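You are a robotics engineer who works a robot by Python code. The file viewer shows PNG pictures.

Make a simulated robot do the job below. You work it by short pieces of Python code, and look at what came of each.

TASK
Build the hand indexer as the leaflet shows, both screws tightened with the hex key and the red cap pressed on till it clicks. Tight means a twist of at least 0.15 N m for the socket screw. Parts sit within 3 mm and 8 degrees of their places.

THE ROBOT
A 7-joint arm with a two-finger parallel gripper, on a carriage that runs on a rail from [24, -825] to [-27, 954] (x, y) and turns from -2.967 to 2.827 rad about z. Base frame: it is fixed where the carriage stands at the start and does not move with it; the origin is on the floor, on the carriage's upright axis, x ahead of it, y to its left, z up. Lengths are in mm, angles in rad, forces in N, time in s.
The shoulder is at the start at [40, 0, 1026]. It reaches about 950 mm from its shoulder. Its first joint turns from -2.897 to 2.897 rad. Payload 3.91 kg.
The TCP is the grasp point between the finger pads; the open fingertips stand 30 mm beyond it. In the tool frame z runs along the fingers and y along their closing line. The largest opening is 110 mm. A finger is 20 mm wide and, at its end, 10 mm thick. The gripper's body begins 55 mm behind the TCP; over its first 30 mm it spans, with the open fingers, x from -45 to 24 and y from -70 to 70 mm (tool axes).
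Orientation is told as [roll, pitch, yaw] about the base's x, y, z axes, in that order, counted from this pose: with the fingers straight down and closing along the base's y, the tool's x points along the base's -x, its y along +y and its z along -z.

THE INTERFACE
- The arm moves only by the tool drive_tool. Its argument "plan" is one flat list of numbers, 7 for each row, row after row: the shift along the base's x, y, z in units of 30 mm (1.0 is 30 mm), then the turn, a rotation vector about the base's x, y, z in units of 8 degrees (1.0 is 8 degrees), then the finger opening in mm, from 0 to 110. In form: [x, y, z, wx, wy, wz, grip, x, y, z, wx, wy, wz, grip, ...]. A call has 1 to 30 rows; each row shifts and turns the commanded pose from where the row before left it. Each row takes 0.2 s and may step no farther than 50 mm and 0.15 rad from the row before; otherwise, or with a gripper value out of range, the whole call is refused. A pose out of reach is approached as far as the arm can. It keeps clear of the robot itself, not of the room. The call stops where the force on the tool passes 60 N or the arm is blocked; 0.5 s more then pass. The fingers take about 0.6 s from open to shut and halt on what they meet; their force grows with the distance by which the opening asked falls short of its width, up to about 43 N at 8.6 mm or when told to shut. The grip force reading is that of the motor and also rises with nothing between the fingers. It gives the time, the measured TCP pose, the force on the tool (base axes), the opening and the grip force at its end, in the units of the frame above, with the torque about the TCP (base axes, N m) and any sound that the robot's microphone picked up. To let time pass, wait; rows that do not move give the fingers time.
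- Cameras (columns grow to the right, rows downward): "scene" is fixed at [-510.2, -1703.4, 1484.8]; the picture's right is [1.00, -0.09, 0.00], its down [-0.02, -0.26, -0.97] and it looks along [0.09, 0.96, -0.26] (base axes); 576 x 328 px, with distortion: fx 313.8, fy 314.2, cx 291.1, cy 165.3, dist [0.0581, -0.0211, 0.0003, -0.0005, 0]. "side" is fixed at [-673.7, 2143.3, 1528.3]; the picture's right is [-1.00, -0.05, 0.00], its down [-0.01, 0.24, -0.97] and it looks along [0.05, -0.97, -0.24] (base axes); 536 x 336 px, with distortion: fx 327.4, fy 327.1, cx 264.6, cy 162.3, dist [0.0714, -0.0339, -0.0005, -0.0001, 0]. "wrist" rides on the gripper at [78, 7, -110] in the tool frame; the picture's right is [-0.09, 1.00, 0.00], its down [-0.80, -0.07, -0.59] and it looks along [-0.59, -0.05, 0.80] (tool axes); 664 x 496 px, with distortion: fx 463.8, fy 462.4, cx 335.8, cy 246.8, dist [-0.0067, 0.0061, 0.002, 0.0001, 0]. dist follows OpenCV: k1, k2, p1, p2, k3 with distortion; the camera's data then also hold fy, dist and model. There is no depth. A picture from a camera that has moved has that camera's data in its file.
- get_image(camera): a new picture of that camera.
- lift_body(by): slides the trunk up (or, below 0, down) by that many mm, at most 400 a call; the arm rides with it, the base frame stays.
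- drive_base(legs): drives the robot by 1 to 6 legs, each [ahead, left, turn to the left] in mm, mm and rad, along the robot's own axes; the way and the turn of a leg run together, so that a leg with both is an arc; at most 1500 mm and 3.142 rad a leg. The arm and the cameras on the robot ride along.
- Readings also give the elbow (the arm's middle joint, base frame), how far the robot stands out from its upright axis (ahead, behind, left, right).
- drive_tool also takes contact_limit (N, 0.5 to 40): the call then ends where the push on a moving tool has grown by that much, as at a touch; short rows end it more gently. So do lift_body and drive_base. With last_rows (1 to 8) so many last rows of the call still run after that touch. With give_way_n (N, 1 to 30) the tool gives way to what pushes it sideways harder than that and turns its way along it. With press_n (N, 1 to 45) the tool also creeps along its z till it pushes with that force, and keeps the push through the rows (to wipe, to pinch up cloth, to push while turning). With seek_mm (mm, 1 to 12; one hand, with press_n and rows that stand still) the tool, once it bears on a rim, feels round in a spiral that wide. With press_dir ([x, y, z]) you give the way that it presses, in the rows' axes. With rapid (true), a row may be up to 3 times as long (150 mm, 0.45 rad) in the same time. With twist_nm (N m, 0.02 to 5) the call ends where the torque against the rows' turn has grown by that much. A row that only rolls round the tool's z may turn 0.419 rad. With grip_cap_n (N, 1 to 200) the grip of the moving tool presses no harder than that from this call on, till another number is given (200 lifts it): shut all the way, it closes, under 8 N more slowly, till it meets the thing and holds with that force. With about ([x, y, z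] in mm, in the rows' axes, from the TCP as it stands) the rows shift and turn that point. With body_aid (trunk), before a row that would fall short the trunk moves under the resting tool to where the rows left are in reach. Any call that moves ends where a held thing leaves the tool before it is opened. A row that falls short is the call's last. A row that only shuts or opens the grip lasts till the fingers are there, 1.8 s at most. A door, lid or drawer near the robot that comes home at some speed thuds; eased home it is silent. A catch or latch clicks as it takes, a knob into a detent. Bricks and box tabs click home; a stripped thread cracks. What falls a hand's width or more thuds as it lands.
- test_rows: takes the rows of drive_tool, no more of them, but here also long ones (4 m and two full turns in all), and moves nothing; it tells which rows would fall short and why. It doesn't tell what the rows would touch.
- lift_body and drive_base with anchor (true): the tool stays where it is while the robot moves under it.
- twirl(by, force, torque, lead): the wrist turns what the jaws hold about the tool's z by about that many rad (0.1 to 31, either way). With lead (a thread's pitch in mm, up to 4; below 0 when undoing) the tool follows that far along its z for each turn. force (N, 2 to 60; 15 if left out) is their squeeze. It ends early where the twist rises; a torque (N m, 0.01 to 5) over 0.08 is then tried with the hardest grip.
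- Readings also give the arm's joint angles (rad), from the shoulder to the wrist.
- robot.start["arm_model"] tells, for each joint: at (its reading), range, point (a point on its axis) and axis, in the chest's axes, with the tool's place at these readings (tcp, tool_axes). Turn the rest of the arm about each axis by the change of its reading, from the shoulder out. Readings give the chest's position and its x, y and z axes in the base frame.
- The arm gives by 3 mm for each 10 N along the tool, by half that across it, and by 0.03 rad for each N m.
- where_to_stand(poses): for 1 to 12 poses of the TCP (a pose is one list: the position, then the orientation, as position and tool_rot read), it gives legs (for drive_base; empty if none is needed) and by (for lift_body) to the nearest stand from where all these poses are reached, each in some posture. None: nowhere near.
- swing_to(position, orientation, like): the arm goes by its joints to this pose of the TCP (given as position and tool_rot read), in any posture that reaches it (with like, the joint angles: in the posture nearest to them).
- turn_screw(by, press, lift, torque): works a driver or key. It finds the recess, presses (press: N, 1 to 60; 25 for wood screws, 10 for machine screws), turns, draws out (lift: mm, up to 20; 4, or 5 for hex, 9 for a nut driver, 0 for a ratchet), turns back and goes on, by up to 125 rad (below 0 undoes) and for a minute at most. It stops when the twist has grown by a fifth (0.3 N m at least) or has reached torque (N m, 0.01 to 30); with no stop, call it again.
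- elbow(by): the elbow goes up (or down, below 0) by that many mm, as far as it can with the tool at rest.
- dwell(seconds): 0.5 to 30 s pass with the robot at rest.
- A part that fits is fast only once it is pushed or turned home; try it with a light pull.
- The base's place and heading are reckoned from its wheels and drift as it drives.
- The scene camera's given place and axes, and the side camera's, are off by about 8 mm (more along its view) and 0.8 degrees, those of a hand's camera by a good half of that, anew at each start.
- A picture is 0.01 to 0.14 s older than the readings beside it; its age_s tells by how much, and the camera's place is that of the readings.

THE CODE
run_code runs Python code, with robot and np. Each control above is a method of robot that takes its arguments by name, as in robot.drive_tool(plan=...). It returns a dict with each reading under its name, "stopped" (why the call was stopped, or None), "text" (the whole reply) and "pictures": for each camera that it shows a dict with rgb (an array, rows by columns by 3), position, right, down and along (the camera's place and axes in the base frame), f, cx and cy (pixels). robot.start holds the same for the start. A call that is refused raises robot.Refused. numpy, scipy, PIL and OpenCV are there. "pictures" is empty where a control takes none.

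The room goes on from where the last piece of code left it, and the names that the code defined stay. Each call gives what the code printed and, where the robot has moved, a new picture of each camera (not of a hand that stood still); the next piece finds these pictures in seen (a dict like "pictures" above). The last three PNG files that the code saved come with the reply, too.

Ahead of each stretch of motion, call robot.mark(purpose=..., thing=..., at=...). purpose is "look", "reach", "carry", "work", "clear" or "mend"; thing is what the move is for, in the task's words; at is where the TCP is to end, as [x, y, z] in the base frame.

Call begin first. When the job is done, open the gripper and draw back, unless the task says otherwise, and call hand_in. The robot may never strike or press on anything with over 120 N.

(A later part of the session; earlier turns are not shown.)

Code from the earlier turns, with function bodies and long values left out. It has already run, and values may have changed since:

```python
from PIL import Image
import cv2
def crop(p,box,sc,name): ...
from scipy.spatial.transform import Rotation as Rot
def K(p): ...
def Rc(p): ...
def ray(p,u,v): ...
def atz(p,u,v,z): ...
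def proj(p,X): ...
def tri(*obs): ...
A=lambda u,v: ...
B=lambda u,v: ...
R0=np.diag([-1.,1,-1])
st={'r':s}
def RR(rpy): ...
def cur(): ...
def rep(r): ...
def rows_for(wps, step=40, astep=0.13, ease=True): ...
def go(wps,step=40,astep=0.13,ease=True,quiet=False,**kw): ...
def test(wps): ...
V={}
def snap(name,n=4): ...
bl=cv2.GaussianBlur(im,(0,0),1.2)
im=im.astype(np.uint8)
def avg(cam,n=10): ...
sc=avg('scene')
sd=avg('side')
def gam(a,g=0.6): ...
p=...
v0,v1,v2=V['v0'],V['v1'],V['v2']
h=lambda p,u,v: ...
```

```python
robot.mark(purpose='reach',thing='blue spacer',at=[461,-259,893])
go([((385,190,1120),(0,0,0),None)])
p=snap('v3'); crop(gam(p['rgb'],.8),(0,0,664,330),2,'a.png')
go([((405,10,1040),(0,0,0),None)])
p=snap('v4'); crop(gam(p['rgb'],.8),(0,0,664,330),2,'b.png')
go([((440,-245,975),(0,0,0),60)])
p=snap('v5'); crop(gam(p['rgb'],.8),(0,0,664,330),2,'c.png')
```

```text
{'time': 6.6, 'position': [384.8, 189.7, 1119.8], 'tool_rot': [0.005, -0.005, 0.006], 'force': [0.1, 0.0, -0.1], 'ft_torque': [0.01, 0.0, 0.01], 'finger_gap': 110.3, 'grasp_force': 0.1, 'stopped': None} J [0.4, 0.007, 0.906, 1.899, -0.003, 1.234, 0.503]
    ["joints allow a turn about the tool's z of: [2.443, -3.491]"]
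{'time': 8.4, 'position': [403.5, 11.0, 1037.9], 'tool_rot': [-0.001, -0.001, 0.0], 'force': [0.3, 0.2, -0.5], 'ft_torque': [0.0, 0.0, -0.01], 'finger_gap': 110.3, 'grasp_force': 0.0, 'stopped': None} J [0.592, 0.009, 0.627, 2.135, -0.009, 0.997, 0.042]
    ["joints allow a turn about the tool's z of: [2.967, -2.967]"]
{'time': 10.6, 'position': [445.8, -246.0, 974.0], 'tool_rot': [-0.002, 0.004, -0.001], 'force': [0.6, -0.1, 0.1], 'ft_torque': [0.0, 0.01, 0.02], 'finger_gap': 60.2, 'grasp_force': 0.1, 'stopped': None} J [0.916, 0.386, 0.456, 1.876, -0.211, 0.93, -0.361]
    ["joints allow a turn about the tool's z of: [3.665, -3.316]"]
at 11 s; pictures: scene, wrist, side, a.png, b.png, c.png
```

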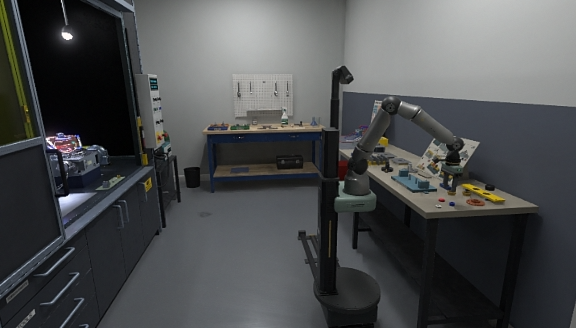

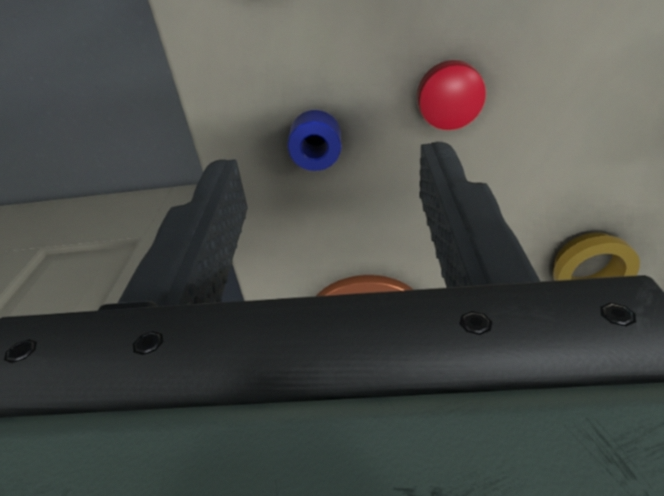

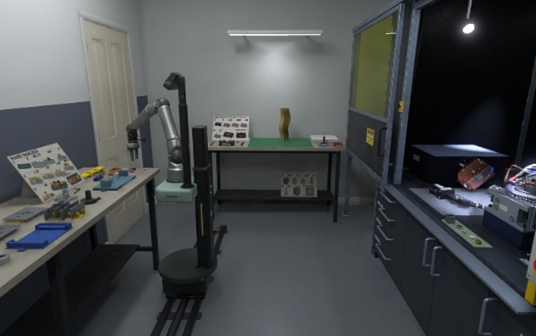

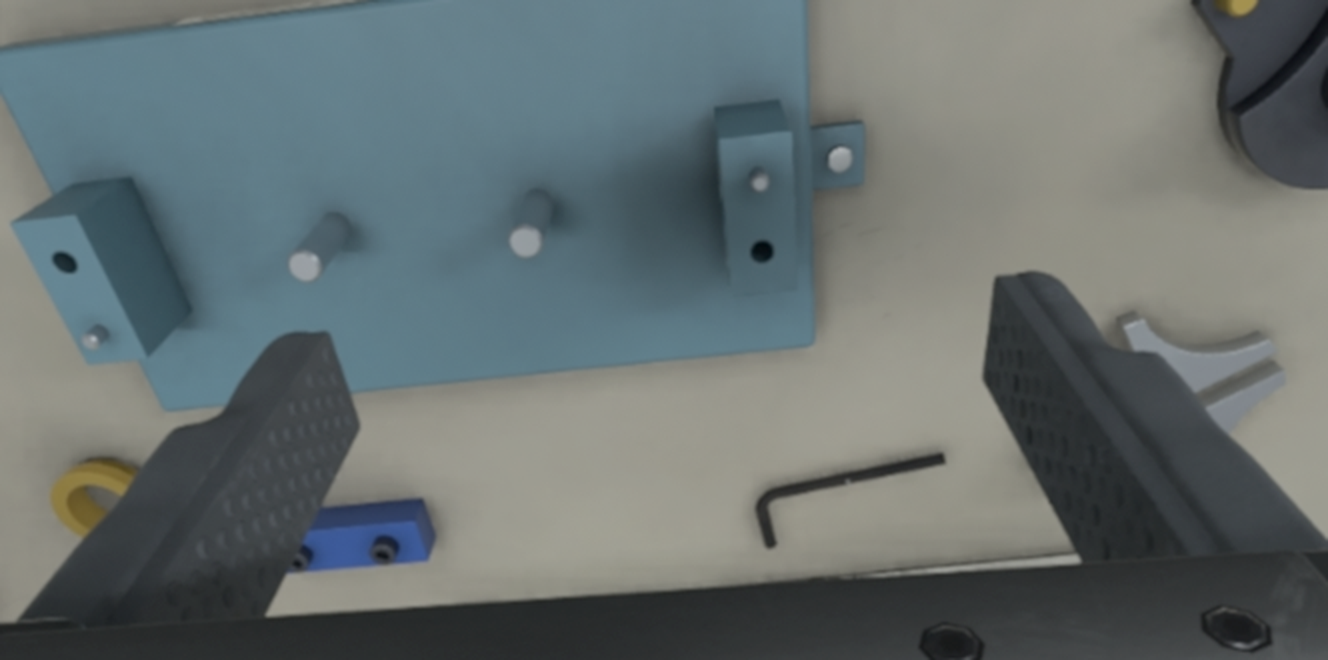

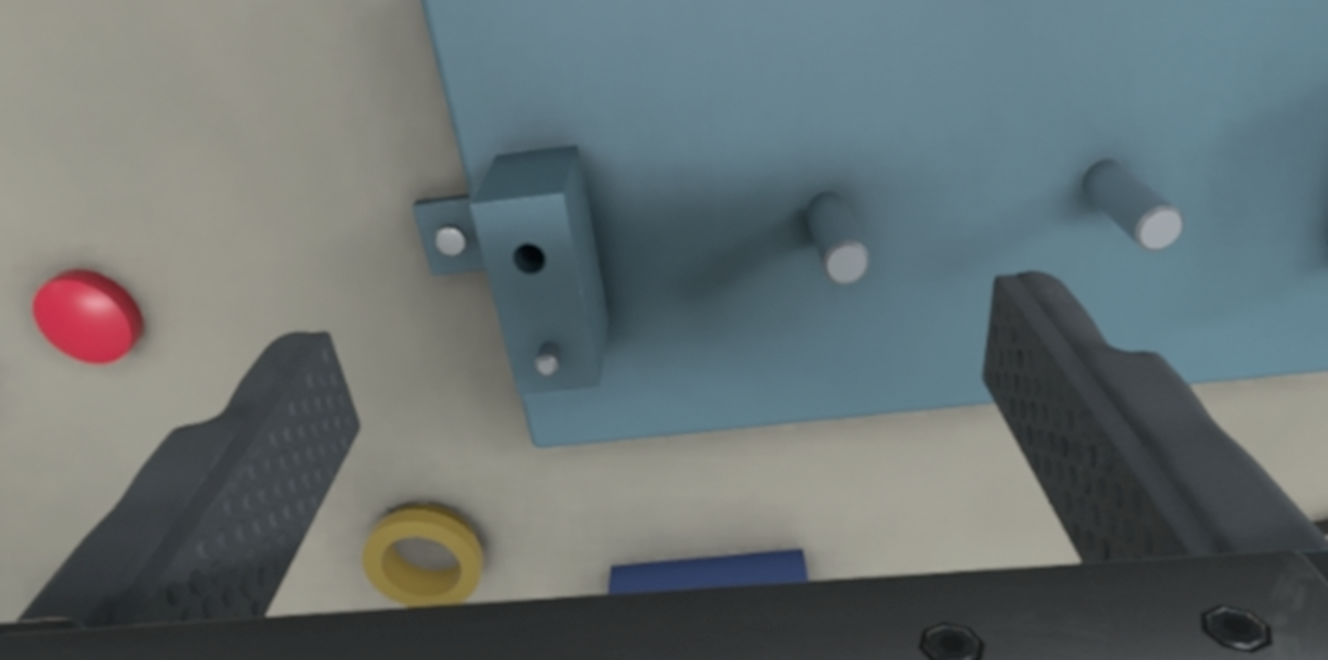

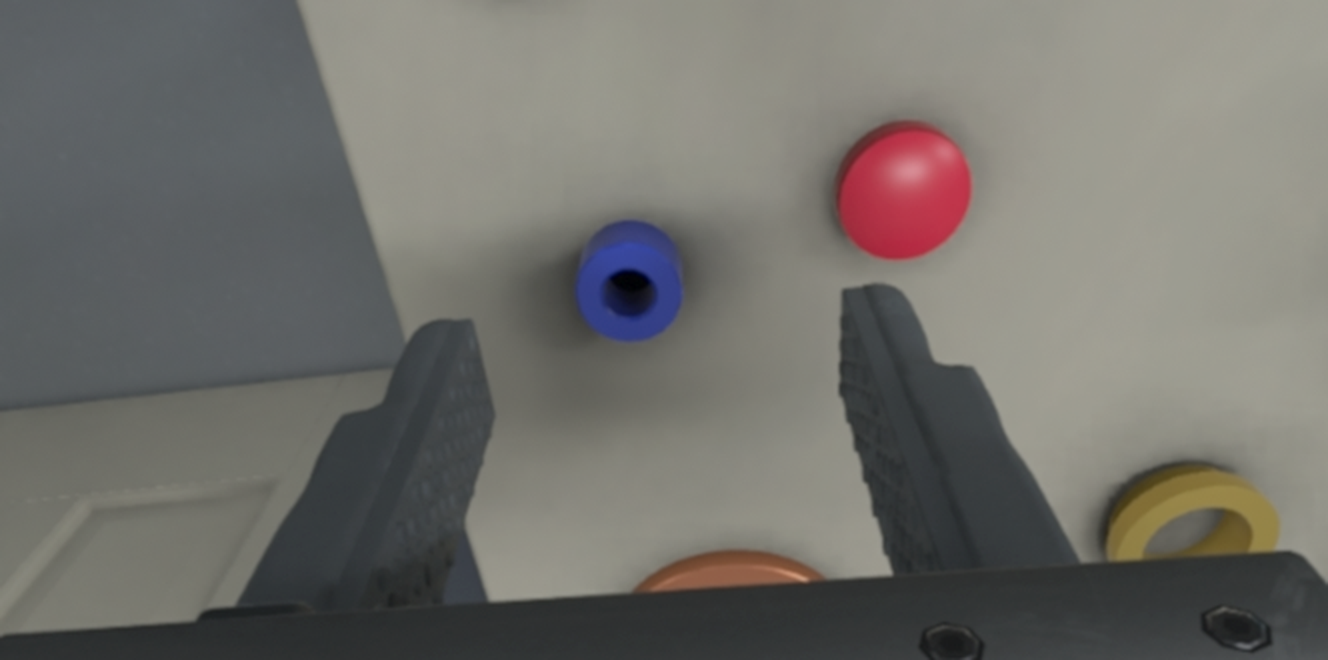

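```python
from scipy.optimize import least_squares
OB={}
def add(v,sc_=2,**kw):
    for k,(u,w) in kw.items():
        u=(u+.5)/sc_-.5;w=(w+.5)/sc_-.5
        if v=='v2': u=663-u; w=495-(w+166)
        OB.setdefault(k,{})[v]=(u,w)
add('v0',1,blue=(380.5,125.5),tabR=(599,70.5))
add('v1',dowR=(552,80),bc1=(541,173),bc2=(1183,99),keytip=(1260,226),s2=(720,322),blue=(56,125),hb1=(599,288),hb2=(750,272),lc=(762,392),yc=(695,519),yh1=(667,471),yh2=(672,502),lr=(949,446),lk=(890,452))
add('v2',yh1=(1191,527),yh2=(1162,488),yc=(1122,468),lc=(1110,629),lr=(889,548),lk=(959,541))
add('v3',shR=(305,265),shL=(525,241),dowR=(92,341),holeR=(64,262),bc1=(166,410),bc2=(814,345),keytip=(944,458),s2=(383,552),hb2=(423,499))
add('v4',shR=(846,261),shL=(1159,228),dowR=(546,364),holeR=(529,258),bc1=(534,446),tabR=(450,241),hb1=(611,566),hb2=(803,550))
add('v5',blue=(629,292))
for k,p in V.items():
    Rt=RR(p['rot']).as_matrix()@R0
    print(k,Rt.T@(p['position']-p['tcp']),Rot.from_matrix(Rt.T@Rc(p)).as_rotvec())
tc0=np.mean([ (RR(p['rot']).as_matrix()@R0).T@(p['position']-p['tcp']) for p in V.values()],0)
Rc0=Rot.from_matrix([ (RR(p['rot']).as_matrix()@R0).T@Rc(p) for p in V.values()]).mean().as_matrix()
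print(tc0)
def fix(p,m):
    q=dict(p);R=Rc(p); q['position']=p['position']+R@Rc0.T@m[:3]; R=R@Rot.from_rotvec(m[3:6]).as_matrix()
    q['right'],q['down'],q['along']=R.T; return q
for k,o in OB.items(): print(k,tri(*[(V[v],*uv) for v,uv in o.items()]))
def BA():
    ks=[k for k in OB if len(OB[k])>1]
    x0=np.r_[np.zeros(6),np.concatenate([tri(*[(V[v],*uv) for v,uv in OB[k].items()])[0] for k in ks])]
    def f(x):
        C={v:fix(V[v],x[:6]) for v in V}; r=[x[:3]/4*.5,x[3:6]/.008*.5]
        for i,k in enumerate(ks):
            for v,uv in OB[k].items(): r.append(proj(C[v],x[6+3*i:9+3*i])[0]-uv)
        return np.concatenate(r)
    o=least_squares(f,x0,x_scale='jac'); 
    cov=np.linalg.inv(o.jac.T@o.jac)*.25
    print('m',o.x[:3],np.degrees(o.x[3:6]),'sd',np.sqrt(np.diag(cov))[:6],'rms',np.sqrt(np.mean(o.fun**2)))
    return o.x[:6],{k:o.x[6+3*i:9+3*i] for i,k in enumerate(ks)}
M,X=BA()
for k in X: print(k,X[k])
pt=dict(V['v3']);pt['position']=tc0;pt['right'],pt['down'],pt['along']=Rc0.T
for g in(110.3,60.2):
    print(g,(proj(fix(pt,M),[[10,-g/2,30],[-10,-g/2,30],[10,g/2,30],[-10,g/2,30]])*2+.5).round(0).tolist())
```

```text
v0 [  78.294    4.922 -110.878] [-0.479 -0.524  1.596]
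v1 [  78.092    6.984 -109.22 ] [-0.481 -0.527  1.598]
v2 [  79.545    6.284 -108.771] [-0.481 -0.526  1.596]
v3 [  78.827    6.019 -108.567] [-0.481 -0.527  1.596]
v4 [  76.69     7.59  -109.784] [-0.482 -0.529  1.598]
v5 [  77.446    5.203 -110.002] [-0.483 -0.527  1.597]
[  78.149    6.167 -109.537]
blue (array([ 461.745, -259.53 ,  869.205]), [1.65, 0.4, 1.32])
tabR (array([428.437, -61.579, 865.141]), [1.66, 1.66])
dowR (array([443.718, -26.098, 925.678]), [0.33, 0.45, 0.74])
bc1 (array([502.79 , -46.089, 874.692]), [0.48, 0.44, 0.88])
bc2 (array([492.643, 240.749, 878.239]), [0.16, 0.16])
keytip (array([566.689, 305.332, 863.709]), [0.67, 0.67])
s2 (array([585.408,  32.574, 883.804]), [0.64, 0.64])
hb1 (array([575.422, -29.605, 858.885]), [0.02, 0.02])
hb2 (array([573.167,  49.756, 858.918]), [0.56, 0.51, 0.74])
lc (array([649.62 ,  54.745, 862.594]), [0.62, 0.62])
yc (array([736.27 ,   9.594, 877.42 ]), [0.04, 0.04])
yh1 (array([693.193,  -4.294, 877.333]), [0.22, 0.22])
yh2 (array([719.656,  -3.546, 877.725]), [0.09, 0.09])
lr (array([668.243, 155.176, 900.226]), [0.33, 0.33])
lk (array([668.628, 122.419, 901.673]), [0.1, 0.1])
shR (array([426.075,  55.221, 915.164]), [0.52, 0.52])
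shL (array([423.665, 134.811, 916.049]), [0.58, 0.58])
holeR (array([416.486, -27.068, 918.412]), [0.53, 0.53])
m [ 0.743 -4.858  0.618] [-0.529 -0.21  -0.072] sd [3.426 3.905 1.69  0.001 0.001 0.001] rms 0.37476167170908015
blue [ 463.768 -265.934  870.718]
tabR [431.578 -68.18  864.489]
dowR [445.365 -32.443 926.871]
bc1 [505.013 -52.856 876.205]
bc2 [496.452 234.459 876.815]
keytip [571.297 299.362 862.237]
s2 [588.098  25.511 885.715]
hb1 [581.551 -37.114 855.668]
hb2 [575.867  42.838 860.322]
lc [652.538  47.496 864.507]
yc [738.927   2.281 880.608]
yh1 [695.784 -11.535 880.125]
yh2 [722.329 -10.828 880.788]
lr [671.351 148.13  901.916]
lk [671.626 115.352 903.571]
shR [427.426  49.012 916.418]
shL [425.29  128.441 916.534]
holeR [417.517 -32.761 920.528]
110.3 [[377.0, 346.0], [408.0, 445.0], [1047.0, 293.0], [1029.0, 399.0]]
60.2 [[524.0, 334.0], [545.0, 434.0], [890.0, 305.0], [884.0, 410.0]]
at 11 s; pictures: none, as the robot has not moved
```

```python
FO={110.3:[(328,334),(359,427),(996,277),(983,378)],60.2:[(471,320),(495,413),(842,290),(839,385)]}
def BA():
    ks=[k for k in OB if len(OB[k])>1]; vs=sorted({v for k in ks for v in OB[k]})
    x0=np.r_[np.zeros(8),np.concatenate([tri(*[(V[v],*uv) for v,uv in OB[k].items()])[0] for k in ks]),np.zeros(6*len(vs))]
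    n=8+3*len(ks)
    def f(x):
        C={v:fix(V[v],x[:6]+x[n+6*j:n+6*j+6]) for j,v in enumerate(vs)}; r=[x[:3]/4*.5,x[3:6]/.008*.5,x[6:8]*.5]
        e=x[n:].reshape(-1,6); r+=[(e[:,:3]/.4*.5).ravel(),(e[:,3:]/.001*.5).ravel()]
        for g,uv in FO.items():
            a=10+x[6];b=g/2+x[7]
            r.append((proj(fix(pt,x[:6]),[[a,-b,30],[-a,-b,30],[a,b,30],[-a,b,30]])-((np.array(uv)+.5)/2-.5)).ravel()*.6)
        for i,k in enumerate(ks):
            for v,uv in OB[k].items(): r.append(proj(C[v],x[8+3*i:11+3*i])[0]-uv)
        return np.concatenate(r)
    o=least_squares(f,x0,x_scale='jac'); 
    cov=np.linalg.inv(o.jac.T@o.jac)*.25
    print('m',o.x[:3],np.degrees(o.x[3:6]),o.x[6:8],'sd',np.sqrt(np.diag(cov))[:8],'rms',np.sqrt(np.mean(o.fun**2)))
    e=o.x[n:].reshape(-1,6); print(np.c_[e[:,:3],e[:,3:]*1000])
    return o.x[:6],{k:o.x[8+3*i:11+3*i] for i,k in enumerate(ks)}
M,X=BA()
for k in X: print(k,X[k])
for g in(110.3,60.2):
    print(g,(proj(fix(pt,M),[[10,-g/2,30],[-10,-g/2,30],[10,g/2,30],[-10,g/2,30]])*2+.5).round(0).tolist())
crop(gam(V['v5']['rgb'],.6),(170,90,490,250),4.5,'a.png')
```

```text
m [-1.927  3.014 -1.703] [-0.616 -0.128  0.083] [-0.707  0.565] sd [0.662 0.447 0.876 0.003 0.002 0.001 0.126 0.28 ] rms 0.20775011906497454
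[[-0.178  0.013 -0.063 -0.517 -0.016  0.334]
 [ 0.262 -0.169  0.216  1.077 -0.478 -0.633]
 [-0.279 -0.01  -0.03  -0.801  0.199 -0.233]
 [-0.047  0.049 -0.089 -0.271  0.136  0.13 ]
 [ 0.215  0.103  0.065  0.381  0.125  0.124]
 [ 0.006  0.001  0.003  0.01   0.     0.001]]
blue [ 466.534 -257.468  873.596]
tabR [434.751 -59.463 867.186]
dowR [448.245 -24.105 928.658]
bc1 [507.982 -44.47  878.026]
bc2 [499.256 242.947 880.101]
keytip [573.99  307.633 866.018]
s2 [591.01   33.919 888.061]
hb1 [582.731 -28.392 859.976]
hb2 [578.805  51.33  862.827]
lc [655.602  55.846 866.614]
yc [742.206  10.465 882.786]
yh1 [698.829  -3.335 882.318]
yh2 [725.49   -2.65  882.975]
lr [674.743 156.638 904.067]
lk [674.878 123.75  905.789]
shR [430.51   57.57  918.484]
shL [428.406 137.08  918.984]
holeR [420.561 -24.412 922.121]
110.3 [[329.0, 329.0], [363.0, 428.0], [993.0, 274.0], [980.0, 380.0]]
60.2 [[475.0, 316.0], [499.0, 417.0], [838.0, 286.0], [836.0, 391.0]]
at 11 s; pictures: a.png
```

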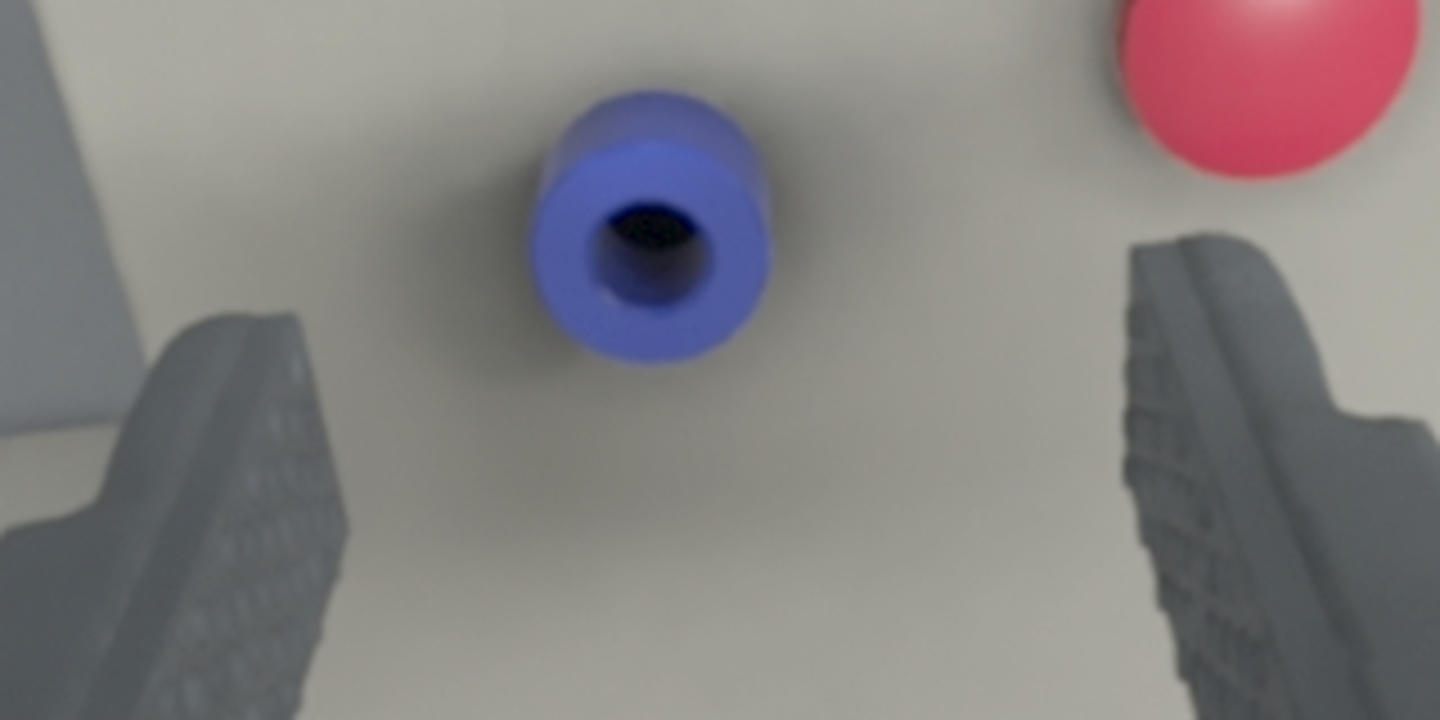

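```python
from scipy.ndimage import map_coordinates, gaussian_filter
def C(v): return fix(V[v],M)
def circ(c,r,n=72,a0=0,a1=360):
    a=np.radians(np.linspace(a0,a1,n)); return np.c_[c[0]+r*np.cos(a),c[1]+r*np.sin(a),np.full(n,c[2])]
def over(p,curves,box,sc_,name,g=.7):
    im=Image.fromarray(gam(p['rgb'],g)).crop(box); im=np.array(im.resize((int(im.width*sc_),int(im.height*sc_)),Image.BICUBIC))
    for c in curves:
        uv=(proj(p,c)+.5-box[:2])*sc_-.5
        for u in uv: cv2.circle(im,(int(round(u[0])),int(round(u[1]))),1,(0,255,0),-1)
    Image.fromarray(im).save(name)
def top(p,c,half,name=None,ppm=8,g=.7,grid=10,curves=()):
    # map view at height c[2]: up = +x, left = +y
    hx,hy=(half,half) if np.isscalar(half) else half
    H,W=int(2*hx*ppm),int(2*hy*ppm)
    xs=c[0]+hx-np.arange(H)/ppm; ys=c[1]+hy-np.arange(W)/ppm
    G=np.stack([*np.meshgrid(xs,ys,indexing='ij'),np.full((H,W),c[2])],-1).reshape(-1,3)
    q=(G-p['position'])@Rc(p); x=q[:,0]/q[:,2];y=q[:,1]/q[:,2];r2=x*x+y*y;k1,k2,p1,p2,_=p['dist'];k=1+k1*r2+k2*r2*r2
    u=p['f']*(x*k+2*p1*x*y+p2*(r2+2*x*x))+p['cx'];v=p['fy']*(y*k+p1*(r2+2*y*y)+2*p2*x*y)+p['cy']
    im=cv2.remap(gam(p['rgb'],g),u.reshape(H,W).astype('f4'),v.reshape(H,W).astype('f4'),cv2.INTER_CUBIC)
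    if grid:
        for x in np.arange(np.ceil(xs[-1]/grid)*grid,xs[0],grid):
            i=int(round((xs[0]-x)*ppm)); cv2.putText(im,'%d'%x,(2,i+4),0,.45,(255,255,0),1)
            for y in np.arange(np.ceil(ys[-1]/grid)*grid,ys[0],grid):
                j=int(round((ys[0]-y)*ppm)); cv2.drawMarker(im,(j,i),(255,0,255),0,5); cv2.putText(im,'%d'%y,(j-14,12),0,.45,(255,255,0),1)
    for cv in curves:
        for q in cv: cv2.circle(im,(int(round((ys[0]-q[1])*ppm)),int(round((xs[0]-q[0])*ppm))),1,(0,255,0),-1)
    if name: Image.fromarray(im).save(name)
    return im
def fitc(p,c,r,a0=0,a1=360,w=1.5,fixr=False,n=60):
    # fit a level circle at height c[2] to the strongest edge
    c=np.array(c,float); img=p['rgb'].astype(float); a=np.radians(np.linspace(a0,a1,n)); D=np.c_[np.cos(a),np.sin(a),0*a]
    for it in range(4):
        t=np.linspace(-w,w,41); G=c+D[:,None]*(r+t)[None,:,None]; uv=proj(p,G.reshape(-1,3))
        S=np.stack([map_coordinates(img[...,k],[uv[:,1],uv[:,0]],order=3).reshape(n,-1) for k in range(3)],-1)
        g=np.linalg.norm(np.gradient(gaussian_filter(S,(0,1.5,0)),axis=1),axis=2); j=g.argmax(1); wt=np.sqrt(np.minimum(g.max(1)/np.median(g.max(1)),1.))
        E=G[np.arange(n),j,:2]
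        o=least_squares(lambda x:wt*(np.linalg.norm(E-x[:2],axis=1)-(r if fixr else x[2])),[c[0],c[1],r],loss='cauchy',f_scale=.2)
        c[:2]=o.x[:2]; r=r if fixr else o.x[2]; w=max(w*.75,min(w,.9))
    return c,round(r,2),round(float(np.median(abs(o.fun))),2)
for z in(874,877,880):
  for v in('v0','v1','v5'):
    c=atz(C(v),*OB['blue'][v],z); print(z,v,fitc(C(v),c,5.6),fitc(C(v),c,11,-90,90))
for z in(860,862,864): print(z,fitc(C('v5'),[465,-257,z],11,120,240,w=2.5,fixr=True))
for v in('v3','v4'):
    for k in('shR','shL'): print(v,k,fitc(C(v),atz(C(v),*OB[k][v],919),4.6))
print(fitc(C('v0'),atz(C('v0'),361,35.5,869),11,w=2))
over(C('v4'),[circ([*X[k][:2],z],5,24) for k in('shR','shL') for z in(879,919)],(380,60,620,160),6,'a.png')
```

```text
874 v0 (array([ 466.359, -256.657,  874.   ]), np.float64(6.32), 0.12) (array([ 466.509, -256.946,  874.   ]), np.float64(12.83), 0.05)
874 v1 (array([ 467.312, -257.325,  874.   ]), np.float64(6.17), 0.1) (array([ 467.414, -257.276,  874.   ]), np.float64(12.9), 0.05)
874 v5 (array([ 466.594, -257.535,  874.   ]), np.float64(6.33), 0.08) (array([ 466.964, -257.568,  874.   ]), np.float64(12.9), 0.09)
877 v0 (array([ 465.105, -256.847,  877.   ]), np.float64(6.27), 0.12) (array([ 465.254, -257.135,  877.   ]), np.float64(12.74), 0.05)
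877 v1 (array([ 466.239, -255.262,  877.   ]), np.float64(6.13), 0.09) (array([ 466.34 , -255.205,  877.   ]), np.float64(12.81), 0.05)
877 v5 (array([ 465.243, -257.248,  877.   ]), np.float64(6.24), 0.08) (array([ 465.606, -257.277,  877.   ]), np.float64(12.71), 0.08)
880 v0 (array([ 463.854, -257.04 ,  880.   ]), np.float64(6.23), 0.12) (array([ 464.003, -257.325,  880.   ]), np.float64(12.64), 0.05)
880 v1 (array([ 465.167, -253.182,  880.   ]), np.float64(6.08), 0.1) (array([ 465.266, -253.133,  880.   ]), np.float64(12.72), 0.05)
880 v5 (array([ 463.885, -256.973,  880.   ]), np.float64(6.15), 0.08) (array([ 464.248, -257.   ,  880.   ]), np.float64(12.53), 0.09)
860 (array([ 464.084, -257.6  ,  860.   ]), 11, 0.16)
862 (array([ 463.36 , -257.411,  862.   ]), 11, 0.15)
864 (array([ 462.624, -257.195,  864.   ]), 11, 0.17)
v3 shR (array([430.696,  57.025, 919.   ]), np.float64(5.08), 0.13)
v3 shL (array([428.575, 136.826, 919.   ]), np.float64(5.14), 0.05)
v4 shR (array([431.435,  57.518, 919.   ]), np.float64(5.11), 0.04)
v4 shL (array([429.162, 137.455, 919.   ]), np.float64(5.04), 0.04)
(array([ 385.34 , -271.253,  869.   ]), np.float64(12.92), 0.05)
at 11 s; pictures: a.png
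```

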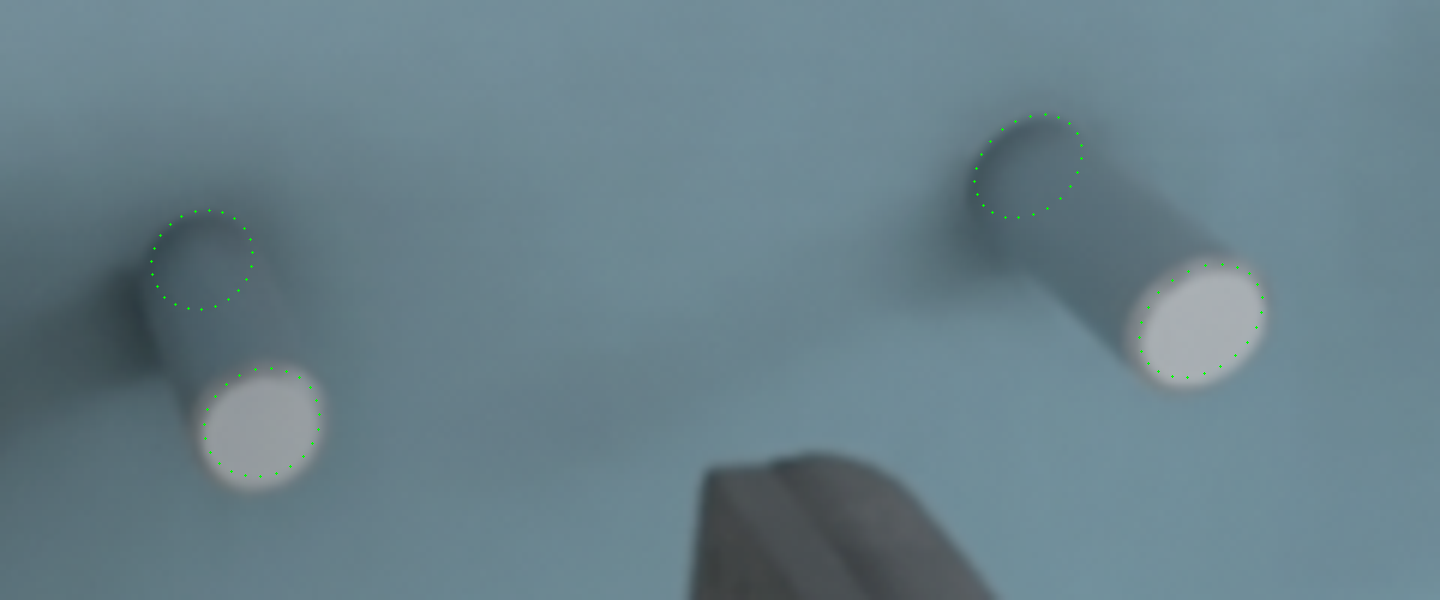

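```python
LOG=[]
def campose(p):
    Rt=Rc(p)@Rc0.T; u,_,vt=np.linalg.svd(Rt); Rt=u@vt
    return np.array(p['position'])-Rt@tc0, Rot.from_matrix(Rt@R0)
def cur():
    if st.get('for') is not st['r']:
        r=st['r']; p=r['pictures'].get('wrist') or robot.get_image(camera='wrist')['pictures']['wrist']
        st['pose']=campose(p); st['for']=r; LOG.append((r['position'],r['tool_rot'],st['pose']))
    return st['pose'][0].copy(),st['pose'][1]
def where():
    p,R=cur(); print('   cam-tcp',p,R.as_euler('xyz').round(4).tolist())
for k in V: q=campose(V[k]);print(k,q[0],q[1].as_euler('xyz'))
go([((466.8,-257.5,925),(0,0,0),44),((466.8,-257.5,896),(0,0,0),44)],step=25); where()
print(st['r']['pictures'].keys())
p=snap('b1'); crop(gam(p['rgb'],.7),(170,60,490,260),4,'a.png')
for z in(874,876): print(fitc(C('b1'),[466.8,-257.5,z],6.3),fitc(C('b1'),[466.8,-257.5,z],12.9,-90,90))
```

```text
v0 [ 366.365 -292.831 1184.129] [0.    0.002 0.   ]
v1 [ 408.998   20.578 1189.397] [ 0.    -0.133  0.001]
v2 [ 469.816  257.139 1186.026] [-0.001 -0.522  0.056]
v3 [ 384.125  189.506 1118.825] [ 0.004 -0.005  0.007]
v4 [ 405.202   12.193 1038.335] [-0.002 -0.003 -0.002]
v5 [ 446.648 -246.831  974.558] [-0.001  0.003 -0.001]
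{'time': 12.5, 'position': [462.9, -257.3, 897.3], 'tool_rot': [-0.002, 0.004, -0.001], 'force': [0.3, -0.2, 0.1], 'ft_torque': [0.0, 0.02, 0.02], 'finger_gap': 44.2, 'grasp_force': 0.1, 'stopped': None} J [0.874, 0.555, 0.421, 1.868, -0.312, 0.787, -0.284]
    ["joints allow a turn about the tool's z of: [4.363, -3.316]"]
   cam-tcp [ 462.348 -257.428  896.557] [-0.0011, 0.0053, -0.0031]
dict_keys([])
(array([ 463.996, -256.846,  874.   ]), np.float64(6.67), 0.13) (array([ 463.96 , -257.288,  874.   ]), np.float64(13.03), 0.06)
(array([ 464.795, -257.378,  876.   ]), np.float64(5.47), 0.25) (array([ 471.095, -256.647,  876.   ]), np.float64(9.64), 0.26)
at 12 s; pictures: scene, wrist, side, a.png
```

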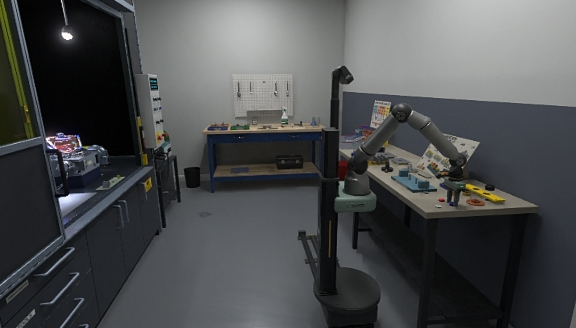

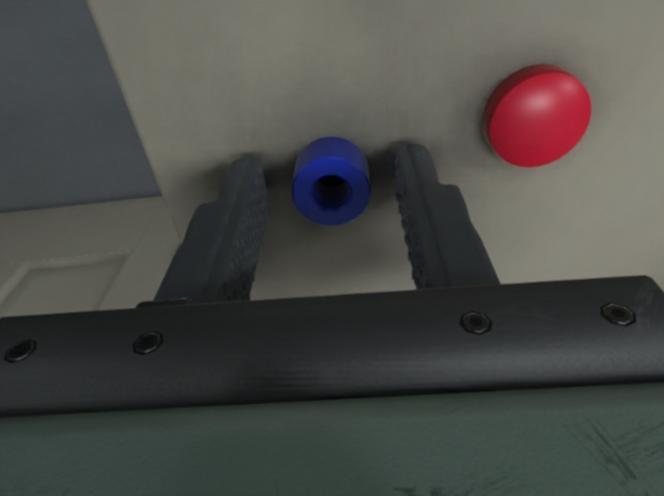

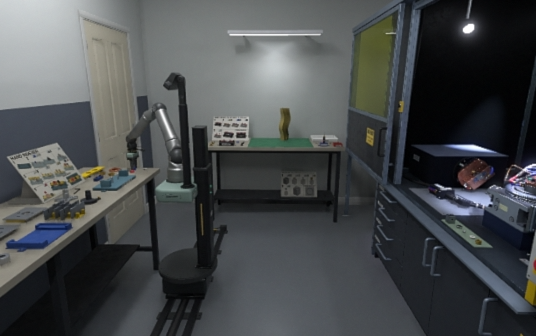

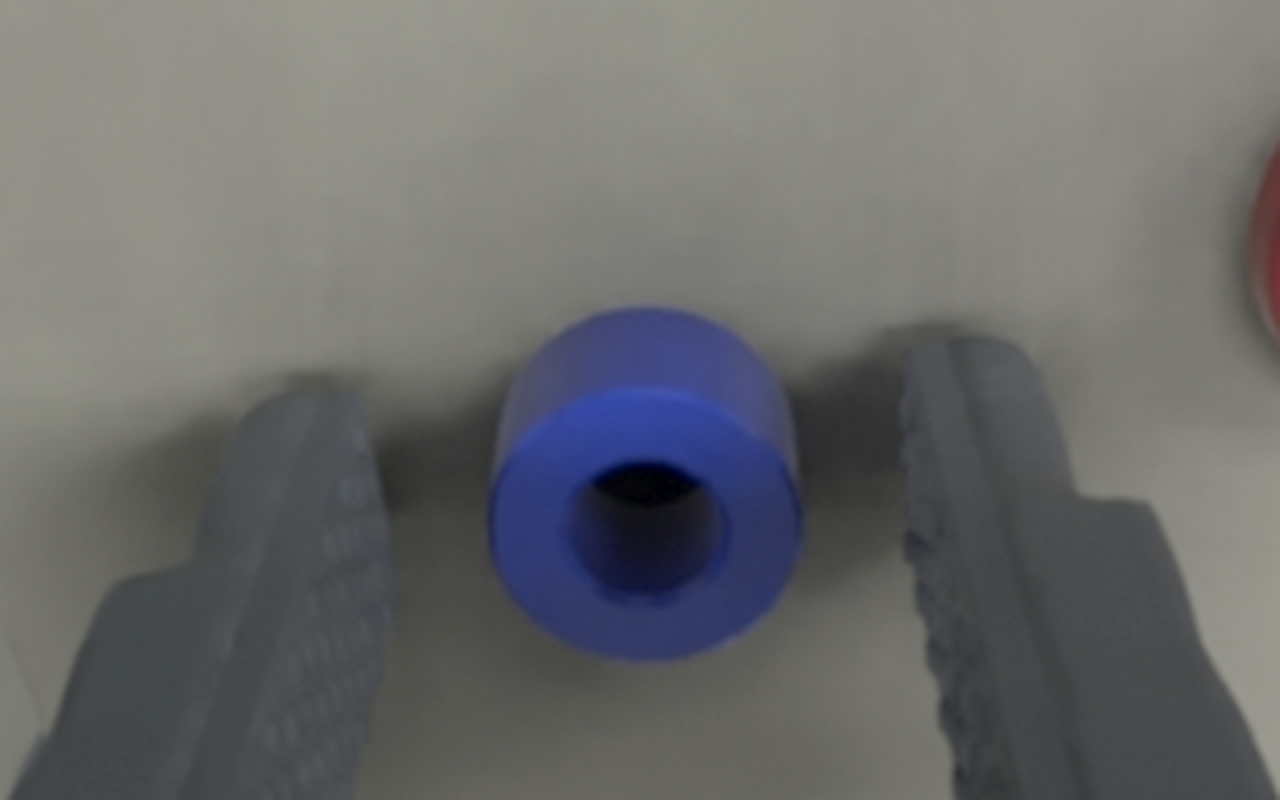

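```python
for z in(858,860,862): print(z,fitc(C('b1'),[464,-257.3,z],13,130,230,w=2,fixr=True))
OB['blue']['b1']=tuple(proj(C('b1'),[463.96,-257.29,874])[0])
OB['blue']['v5']=tuple(proj(C('v5'),[466.96,-257.57,874])[0])
OB['blue']['v1']=tuple(proj(C('v1'),[467.4,-257.3,874])[0])
OB['blue']['v0']=tuple(proj(C('v0'),[466.5,-256.95,874])[0])
for v in('v3','v4'):
    for k in('shR','shL'): OB[k][v]=tuple(proj(C(v),fitc(C(v),atz(C(v),*OB[k][v],919),4.9)[0])[0])
OB['red']={}
for v,uv in dict(v0=(452.5,100),v1=(97,33),v4=(43,159),v5=(452,96),b1=(539,118)).items():
    c,r_,e=fitc(C(v),atz(C(v),*uv,868),15,-100,100,w=2.5); print(v,c,r_,e); OB['red'][v]=tuple(proj(C(v),c)[0])
del OB['red']['v1'],OB['red']['v4']
M,X=BA()
for k in X: print(k,X[k])
```

```text
858 (array([ 463.976, -257.256,  858.   ]), 13, 0.01)
860 (array([ 463.134, -257.137,  860.   ]), 13, 0.03)
862 (array([ 462.293, -257.022,  862.   ]), 13, 0.04)
v0 [ 450.703 -189.301  868.   ] 15.21 0.1
v1 [ 451.785 -188.227  868.   ] 15.37 0.05
v4 [ 451.442 -189.142  868.   ] 15.42 0.06
v5 [ 450.977 -189.98   868.   ] 15.4 0.05
b1 [ 448.209 -189.764  868.   ] 15.37 0.04
m [-2.913  3.089 -2.041] [-0.253 -0.184  0.078] [-0.744  0.525] sd [0.586 0.367 0.87  0.002 0.002 0.001 0.125 0.28 ] rms 0.2485443507060359
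[[-0.72  -0.069 -0.298 -0.751 -0.056  0.134]
 [-0.248 -0.094 -0.069 -0.73  -0.344  0.386]
 [ 0.103 -0.13   0.225  0.706 -0.268 -0.684]
 [-0.284 -0.011 -0.028 -0.814  0.205 -0.24 ]
 [-0.132  0.034 -0.119 -0.413  0.148  0.089]
 [ 0.507  0.123  0.155  0.84   0.127  0.133]
 [ 0.754  0.134  0.257  1.167  0.125 -0.029]]
blue [ 465.163 -257.391  873.876]
tabR [433.573 -59.618 866.236]
dowR [447.192 -24.05  928.448]
bc1 [506.567 -44.453 877.434]
bc2 [497.787 242.721 879.926]
keytip [572.29  307.229 865.481]
s2 [589.614  33.884 887.024]
hb1 [581.526 -28.509 858.372]
hb2 [577.363  51.229 861.66 ]
lc [653.632  55.744 865.697]
yc [740.158  10.403 881.403]
yh1 [696.795  -3.354 881.233]
yh2 [723.435  -2.682 881.72 ]
lr [673.207 156.443 902.797]
lk [673.285 123.576 904.579]
shR [429.617  57.45  919.778]
shL [427.511 136.999 919.651]
holeR [419.533 -24.344 922.093]
red [ 449.038 -190.03   868.706]
at 12 s; pictures: none, as the robot has not moved
```

```python
meas=cur
st['cmd']=(np.array([462.6,-256.8,897.4]),RR((-0.002,0.001,-0.001)))
def cur(): return st['cmd'][0].copy(),st['cmd'][1]
def sync():
    p,R=meas(); r=st['r']; st['cmd']=((p+np.array(r['position']))/2,Rot.concatenate([R,RR(r['tool_rot'])]).mean())
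def where():
    p,R=meas();c,Q=cur(); print('   meas',p.round(1),R.as_euler('xyz').round(3),'cmd',c.round(1),Q.as_euler('xyz').round(3))
def go(wps,step=40,astep=0.13,ease=True,quiet=False,hold=0,**kw):
    rows,g=rows_for(wps,step,astep,ease); rows+=[[0,0,0,0,0,0,g]]*hold
    for i in range(0,len(rows),30):
        r=robot.drive_tool(plan=[float(x) for row in rows[i:i+30] for x in row],**kw); st['r']=r
        if r['stopped']: break
    st['g']=g; p,R=cur()
    for q,o,_ in wps:
        p=np.array(q,float); R=R if o is None else (o if isinstance(o,Rot) else RR(o))
    st['cmd']=(p,R)
    if r['stopped'] or 'press_n' in kw or 'give_way_n' in kw: sync()
    if not quiet: rep(r); where()
    return r
def rel(d,g=None,**kw): return go([(cur()[0]+np.array(d,float),None,g)],**kw)
def grip(g,**kw): return rel((0,0,0),g,**kw)
def T(v):
    # camera placed in the hand's own frame (TCP at 0, axes as the base's when the hand is at rest pose)
    q=dict(V[v]); q['position']=R0@tc0; q['right'],q['down'],q['along']=(R0@Rc0).T; return fix(q,M)
print(fitc(T('b1'),[1.6,0,-22.5],13,-90,90,w=2.5))
rel((1.5,0,-4.5),36); grip(20)
robot.mark(purpose='carry',thing='blue spacer',at=[428,137,912])
p0=cur()[0]
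go([(p0+(0,0,45),None,None),((455,-190,985),(0,0,0),None),((432,90,985),None,None),((427.7,137,962),None,None)])
p=snap('b2'); crop(gam(p['rgb'],.7),(170,20,490,260),4,'a.png')
```

```text
(array([  1.74 ,   0.205, -22.5  ]), np.float64(13.0), 0.06)
{'time': 13.2, 'position': [465.8, -256.5, 892.7], 'tool_rot': [-0.002, 0.004, -0.001], 'force': [-1.0, -0.6, -0.9], 'ft_torque': [0.01, 0.0, 0.02], 'finger_gap': 36.4, 'grasp_force': 0.1, 'stopped': None} J [0.867, 0.565, 0.415, 1.862, -0.316, 0.782, -0.279]
    ["joints allow a turn about the tool's z of: [4.363, -3.316]"]
   meas [ 465.5 -257.5  893.7] [-0.001  0.002 -0.002] cmd [ 464.1 -256.8  892.9] [-0.002  0.001 -0.001]
{'time': 14.0, 'position': [465.8, -256.6, 892.6], 'tool_rot': [-0.002, 0.004, -0.001], 'force': [-0.3, 0.9, -0.7], 'ft_torque': [0.0, 0.0, 0.02], 'finger_gap': 25.0, 'grasp_force': 21.5, 'stopped': None} J [0.867, 0.565, 0.415, 1.862, -0.316, 0.782, -0.279]
    ['mean force: [-0.17, 0.08, -0.01]', "joints allow a turn about the tool's z of: [4.363, -3.316]"]
   meas [ 465.4 -257.6  893.6] [-0.001  0.002 -0.002] cmd [ 464.1 -256.8  892.9] [-0.002  0.001 -0.001]
{'time': 17.9, 'position': [427.5, 136.4, 962.3], 'tool_rot': [-0.002, 0.004, -0.001], 'force': [-0.5, -0.2, 0.4], 'ft_torque': [-0.01, -0.02, -0.01], 'finger_gap': 24.5, 'grasp_force': 19.1, 'stopped': None} J [0.26, 0.29, 0.684, 2.096, -0.246, 0.838, 0.572]
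    ["joints allow a turn about the tool's z of: [2.618, -4.363]"]
   meas [427.4 138.2 962.7] [-0.002  0.003 -0.003] cmd [427.7 137.  962. ] [0. 0. 0.]
at 18 s; pictures: scene, wrist, side, a.png
```

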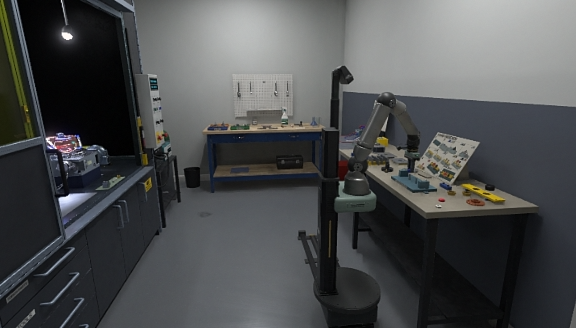

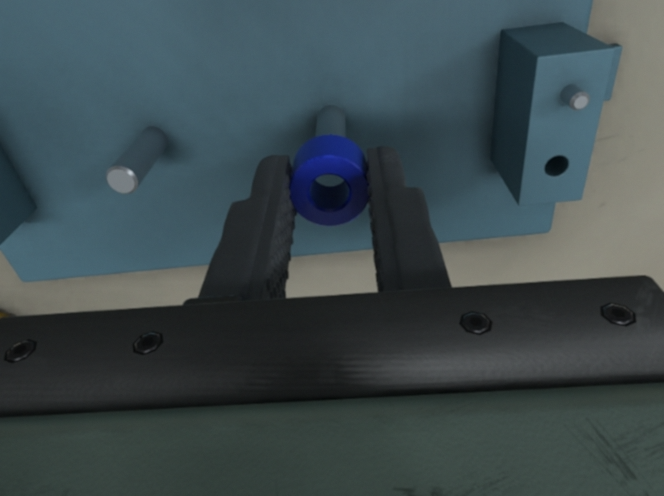

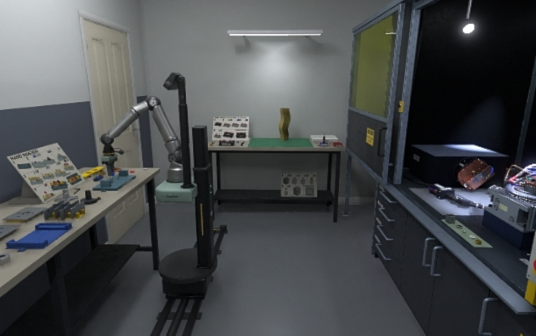

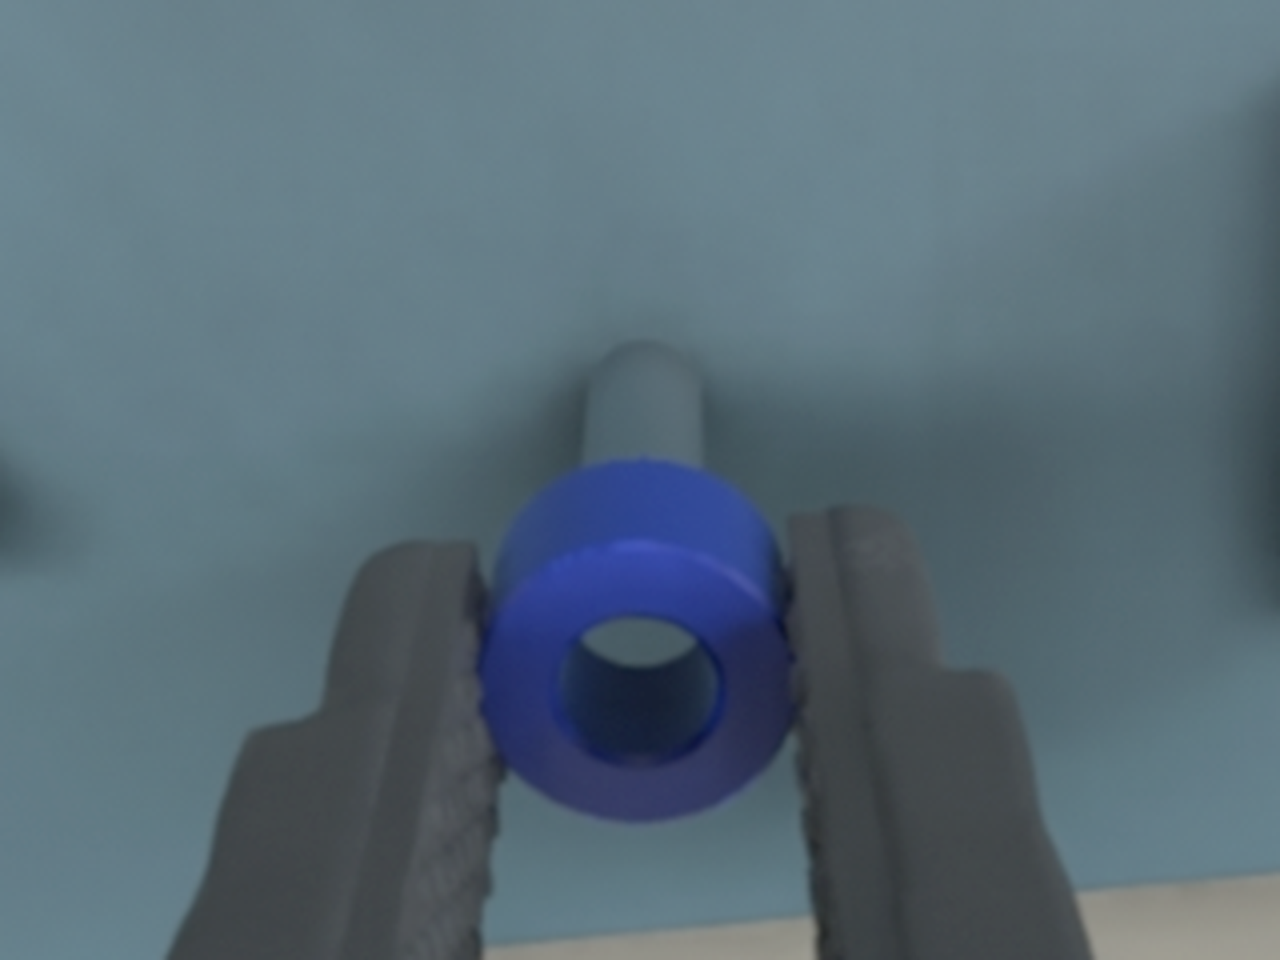

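```python
c=C('b2')
for z in(945,944,943): print(z,fitc(c,[427.4,138.2,z],13,-70,70,w=2),fitc(c,[427.4,138.2,z-16],13,125,235,w=2,fixr=True))
for k,uv,z,r_ in[('shR',(122,180),919.6,5.1),('holeL',(556,166),922,3.4),('dowL',(580,101),928.4,2.2)]:
    q=fitc(c,atz(c,*uv,z),r_,w=1); print(k,q); OB.setdefault(k,{})['b2']=tuple(proj(c,q[0])[0])
for v,k,uv,z,r_ in[('v3','holeL',(381,125),922,3.4),('v3','dowL',(379.5,91.5),928.4,2.2),('v4','holeR',(264,129),922,3.4),('v4','dowR',(273,182),928.4,2.2),('v3','holeR',(32,131),922,3.4),('v3','dowR',(45.5,170.5),928.4,2.2),('v1','dowR',(276,40),928.4,2.2)]:
    q=fitc(C(v),atz(C(v),*uv,z),r_,w=1); print(v,k,q); OB.setdefault(k,{})[v]=tuple(proj(C(v),q[0])[0])
crop(gam(V['b2']['rgb'],.7),(464,0,664,250),5,'a.png')
crop(gam(V['b2']['rgb'],.7),(0,100,200,300),5,'b.png')
```

```text
945 (array([425.816, 138.078, 945.   ]), np.float64(13.03), 0.04) (array([426.232, 138.1  , 929.   ]), 13, 0.07)
944 (array([426.392, 138.003, 944.   ]), np.float64(13.12), 0.04) (array([426.639, 138.046, 928.   ]), 13, 0.08)
943 (array([426.959, 137.929, 943.   ]), np.float64(13.22), 0.04) (array([427.05 , 137.991, 927.   ]), 13, 0.09)
shR (array([428.459,  58.347, 919.6  ]), np.float64(5.0), 0.04)
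holeL (array([435.642, 219.394, 922.   ]), np.float64(4.11), 0.04)
dowL (array([409.952, 219.943, 928.4  ]), np.float64(2.07), 0.01)
v3 holeL (array([436.629, 218.888, 922.   ]), np.float64(3.91), 0.04)
v3 dowL (array([410.602, 218.435, 928.4  ]), np.float64(2.16), 0.08)
v4 holeR (array([420.525, -24.693, 922.   ]), np.float64(4.04), 0.04)
v4 dowR (array([448.141, -24.15 , 928.4  ]), np.float64(2.87), 0.08)
v3 holeR (array([419.316, -24.243, 922.   ]), np.float64(3.93), 0.04)
v3 dowR (array([447.225, -24.972, 928.4  ]), np.float64(2.66), 0.14)
v1 dowR (array([448.126, -23.786, 928.4  ]), np.float64(2.25), 0.09)
at 18 s; pictures: a.png, b.png
```

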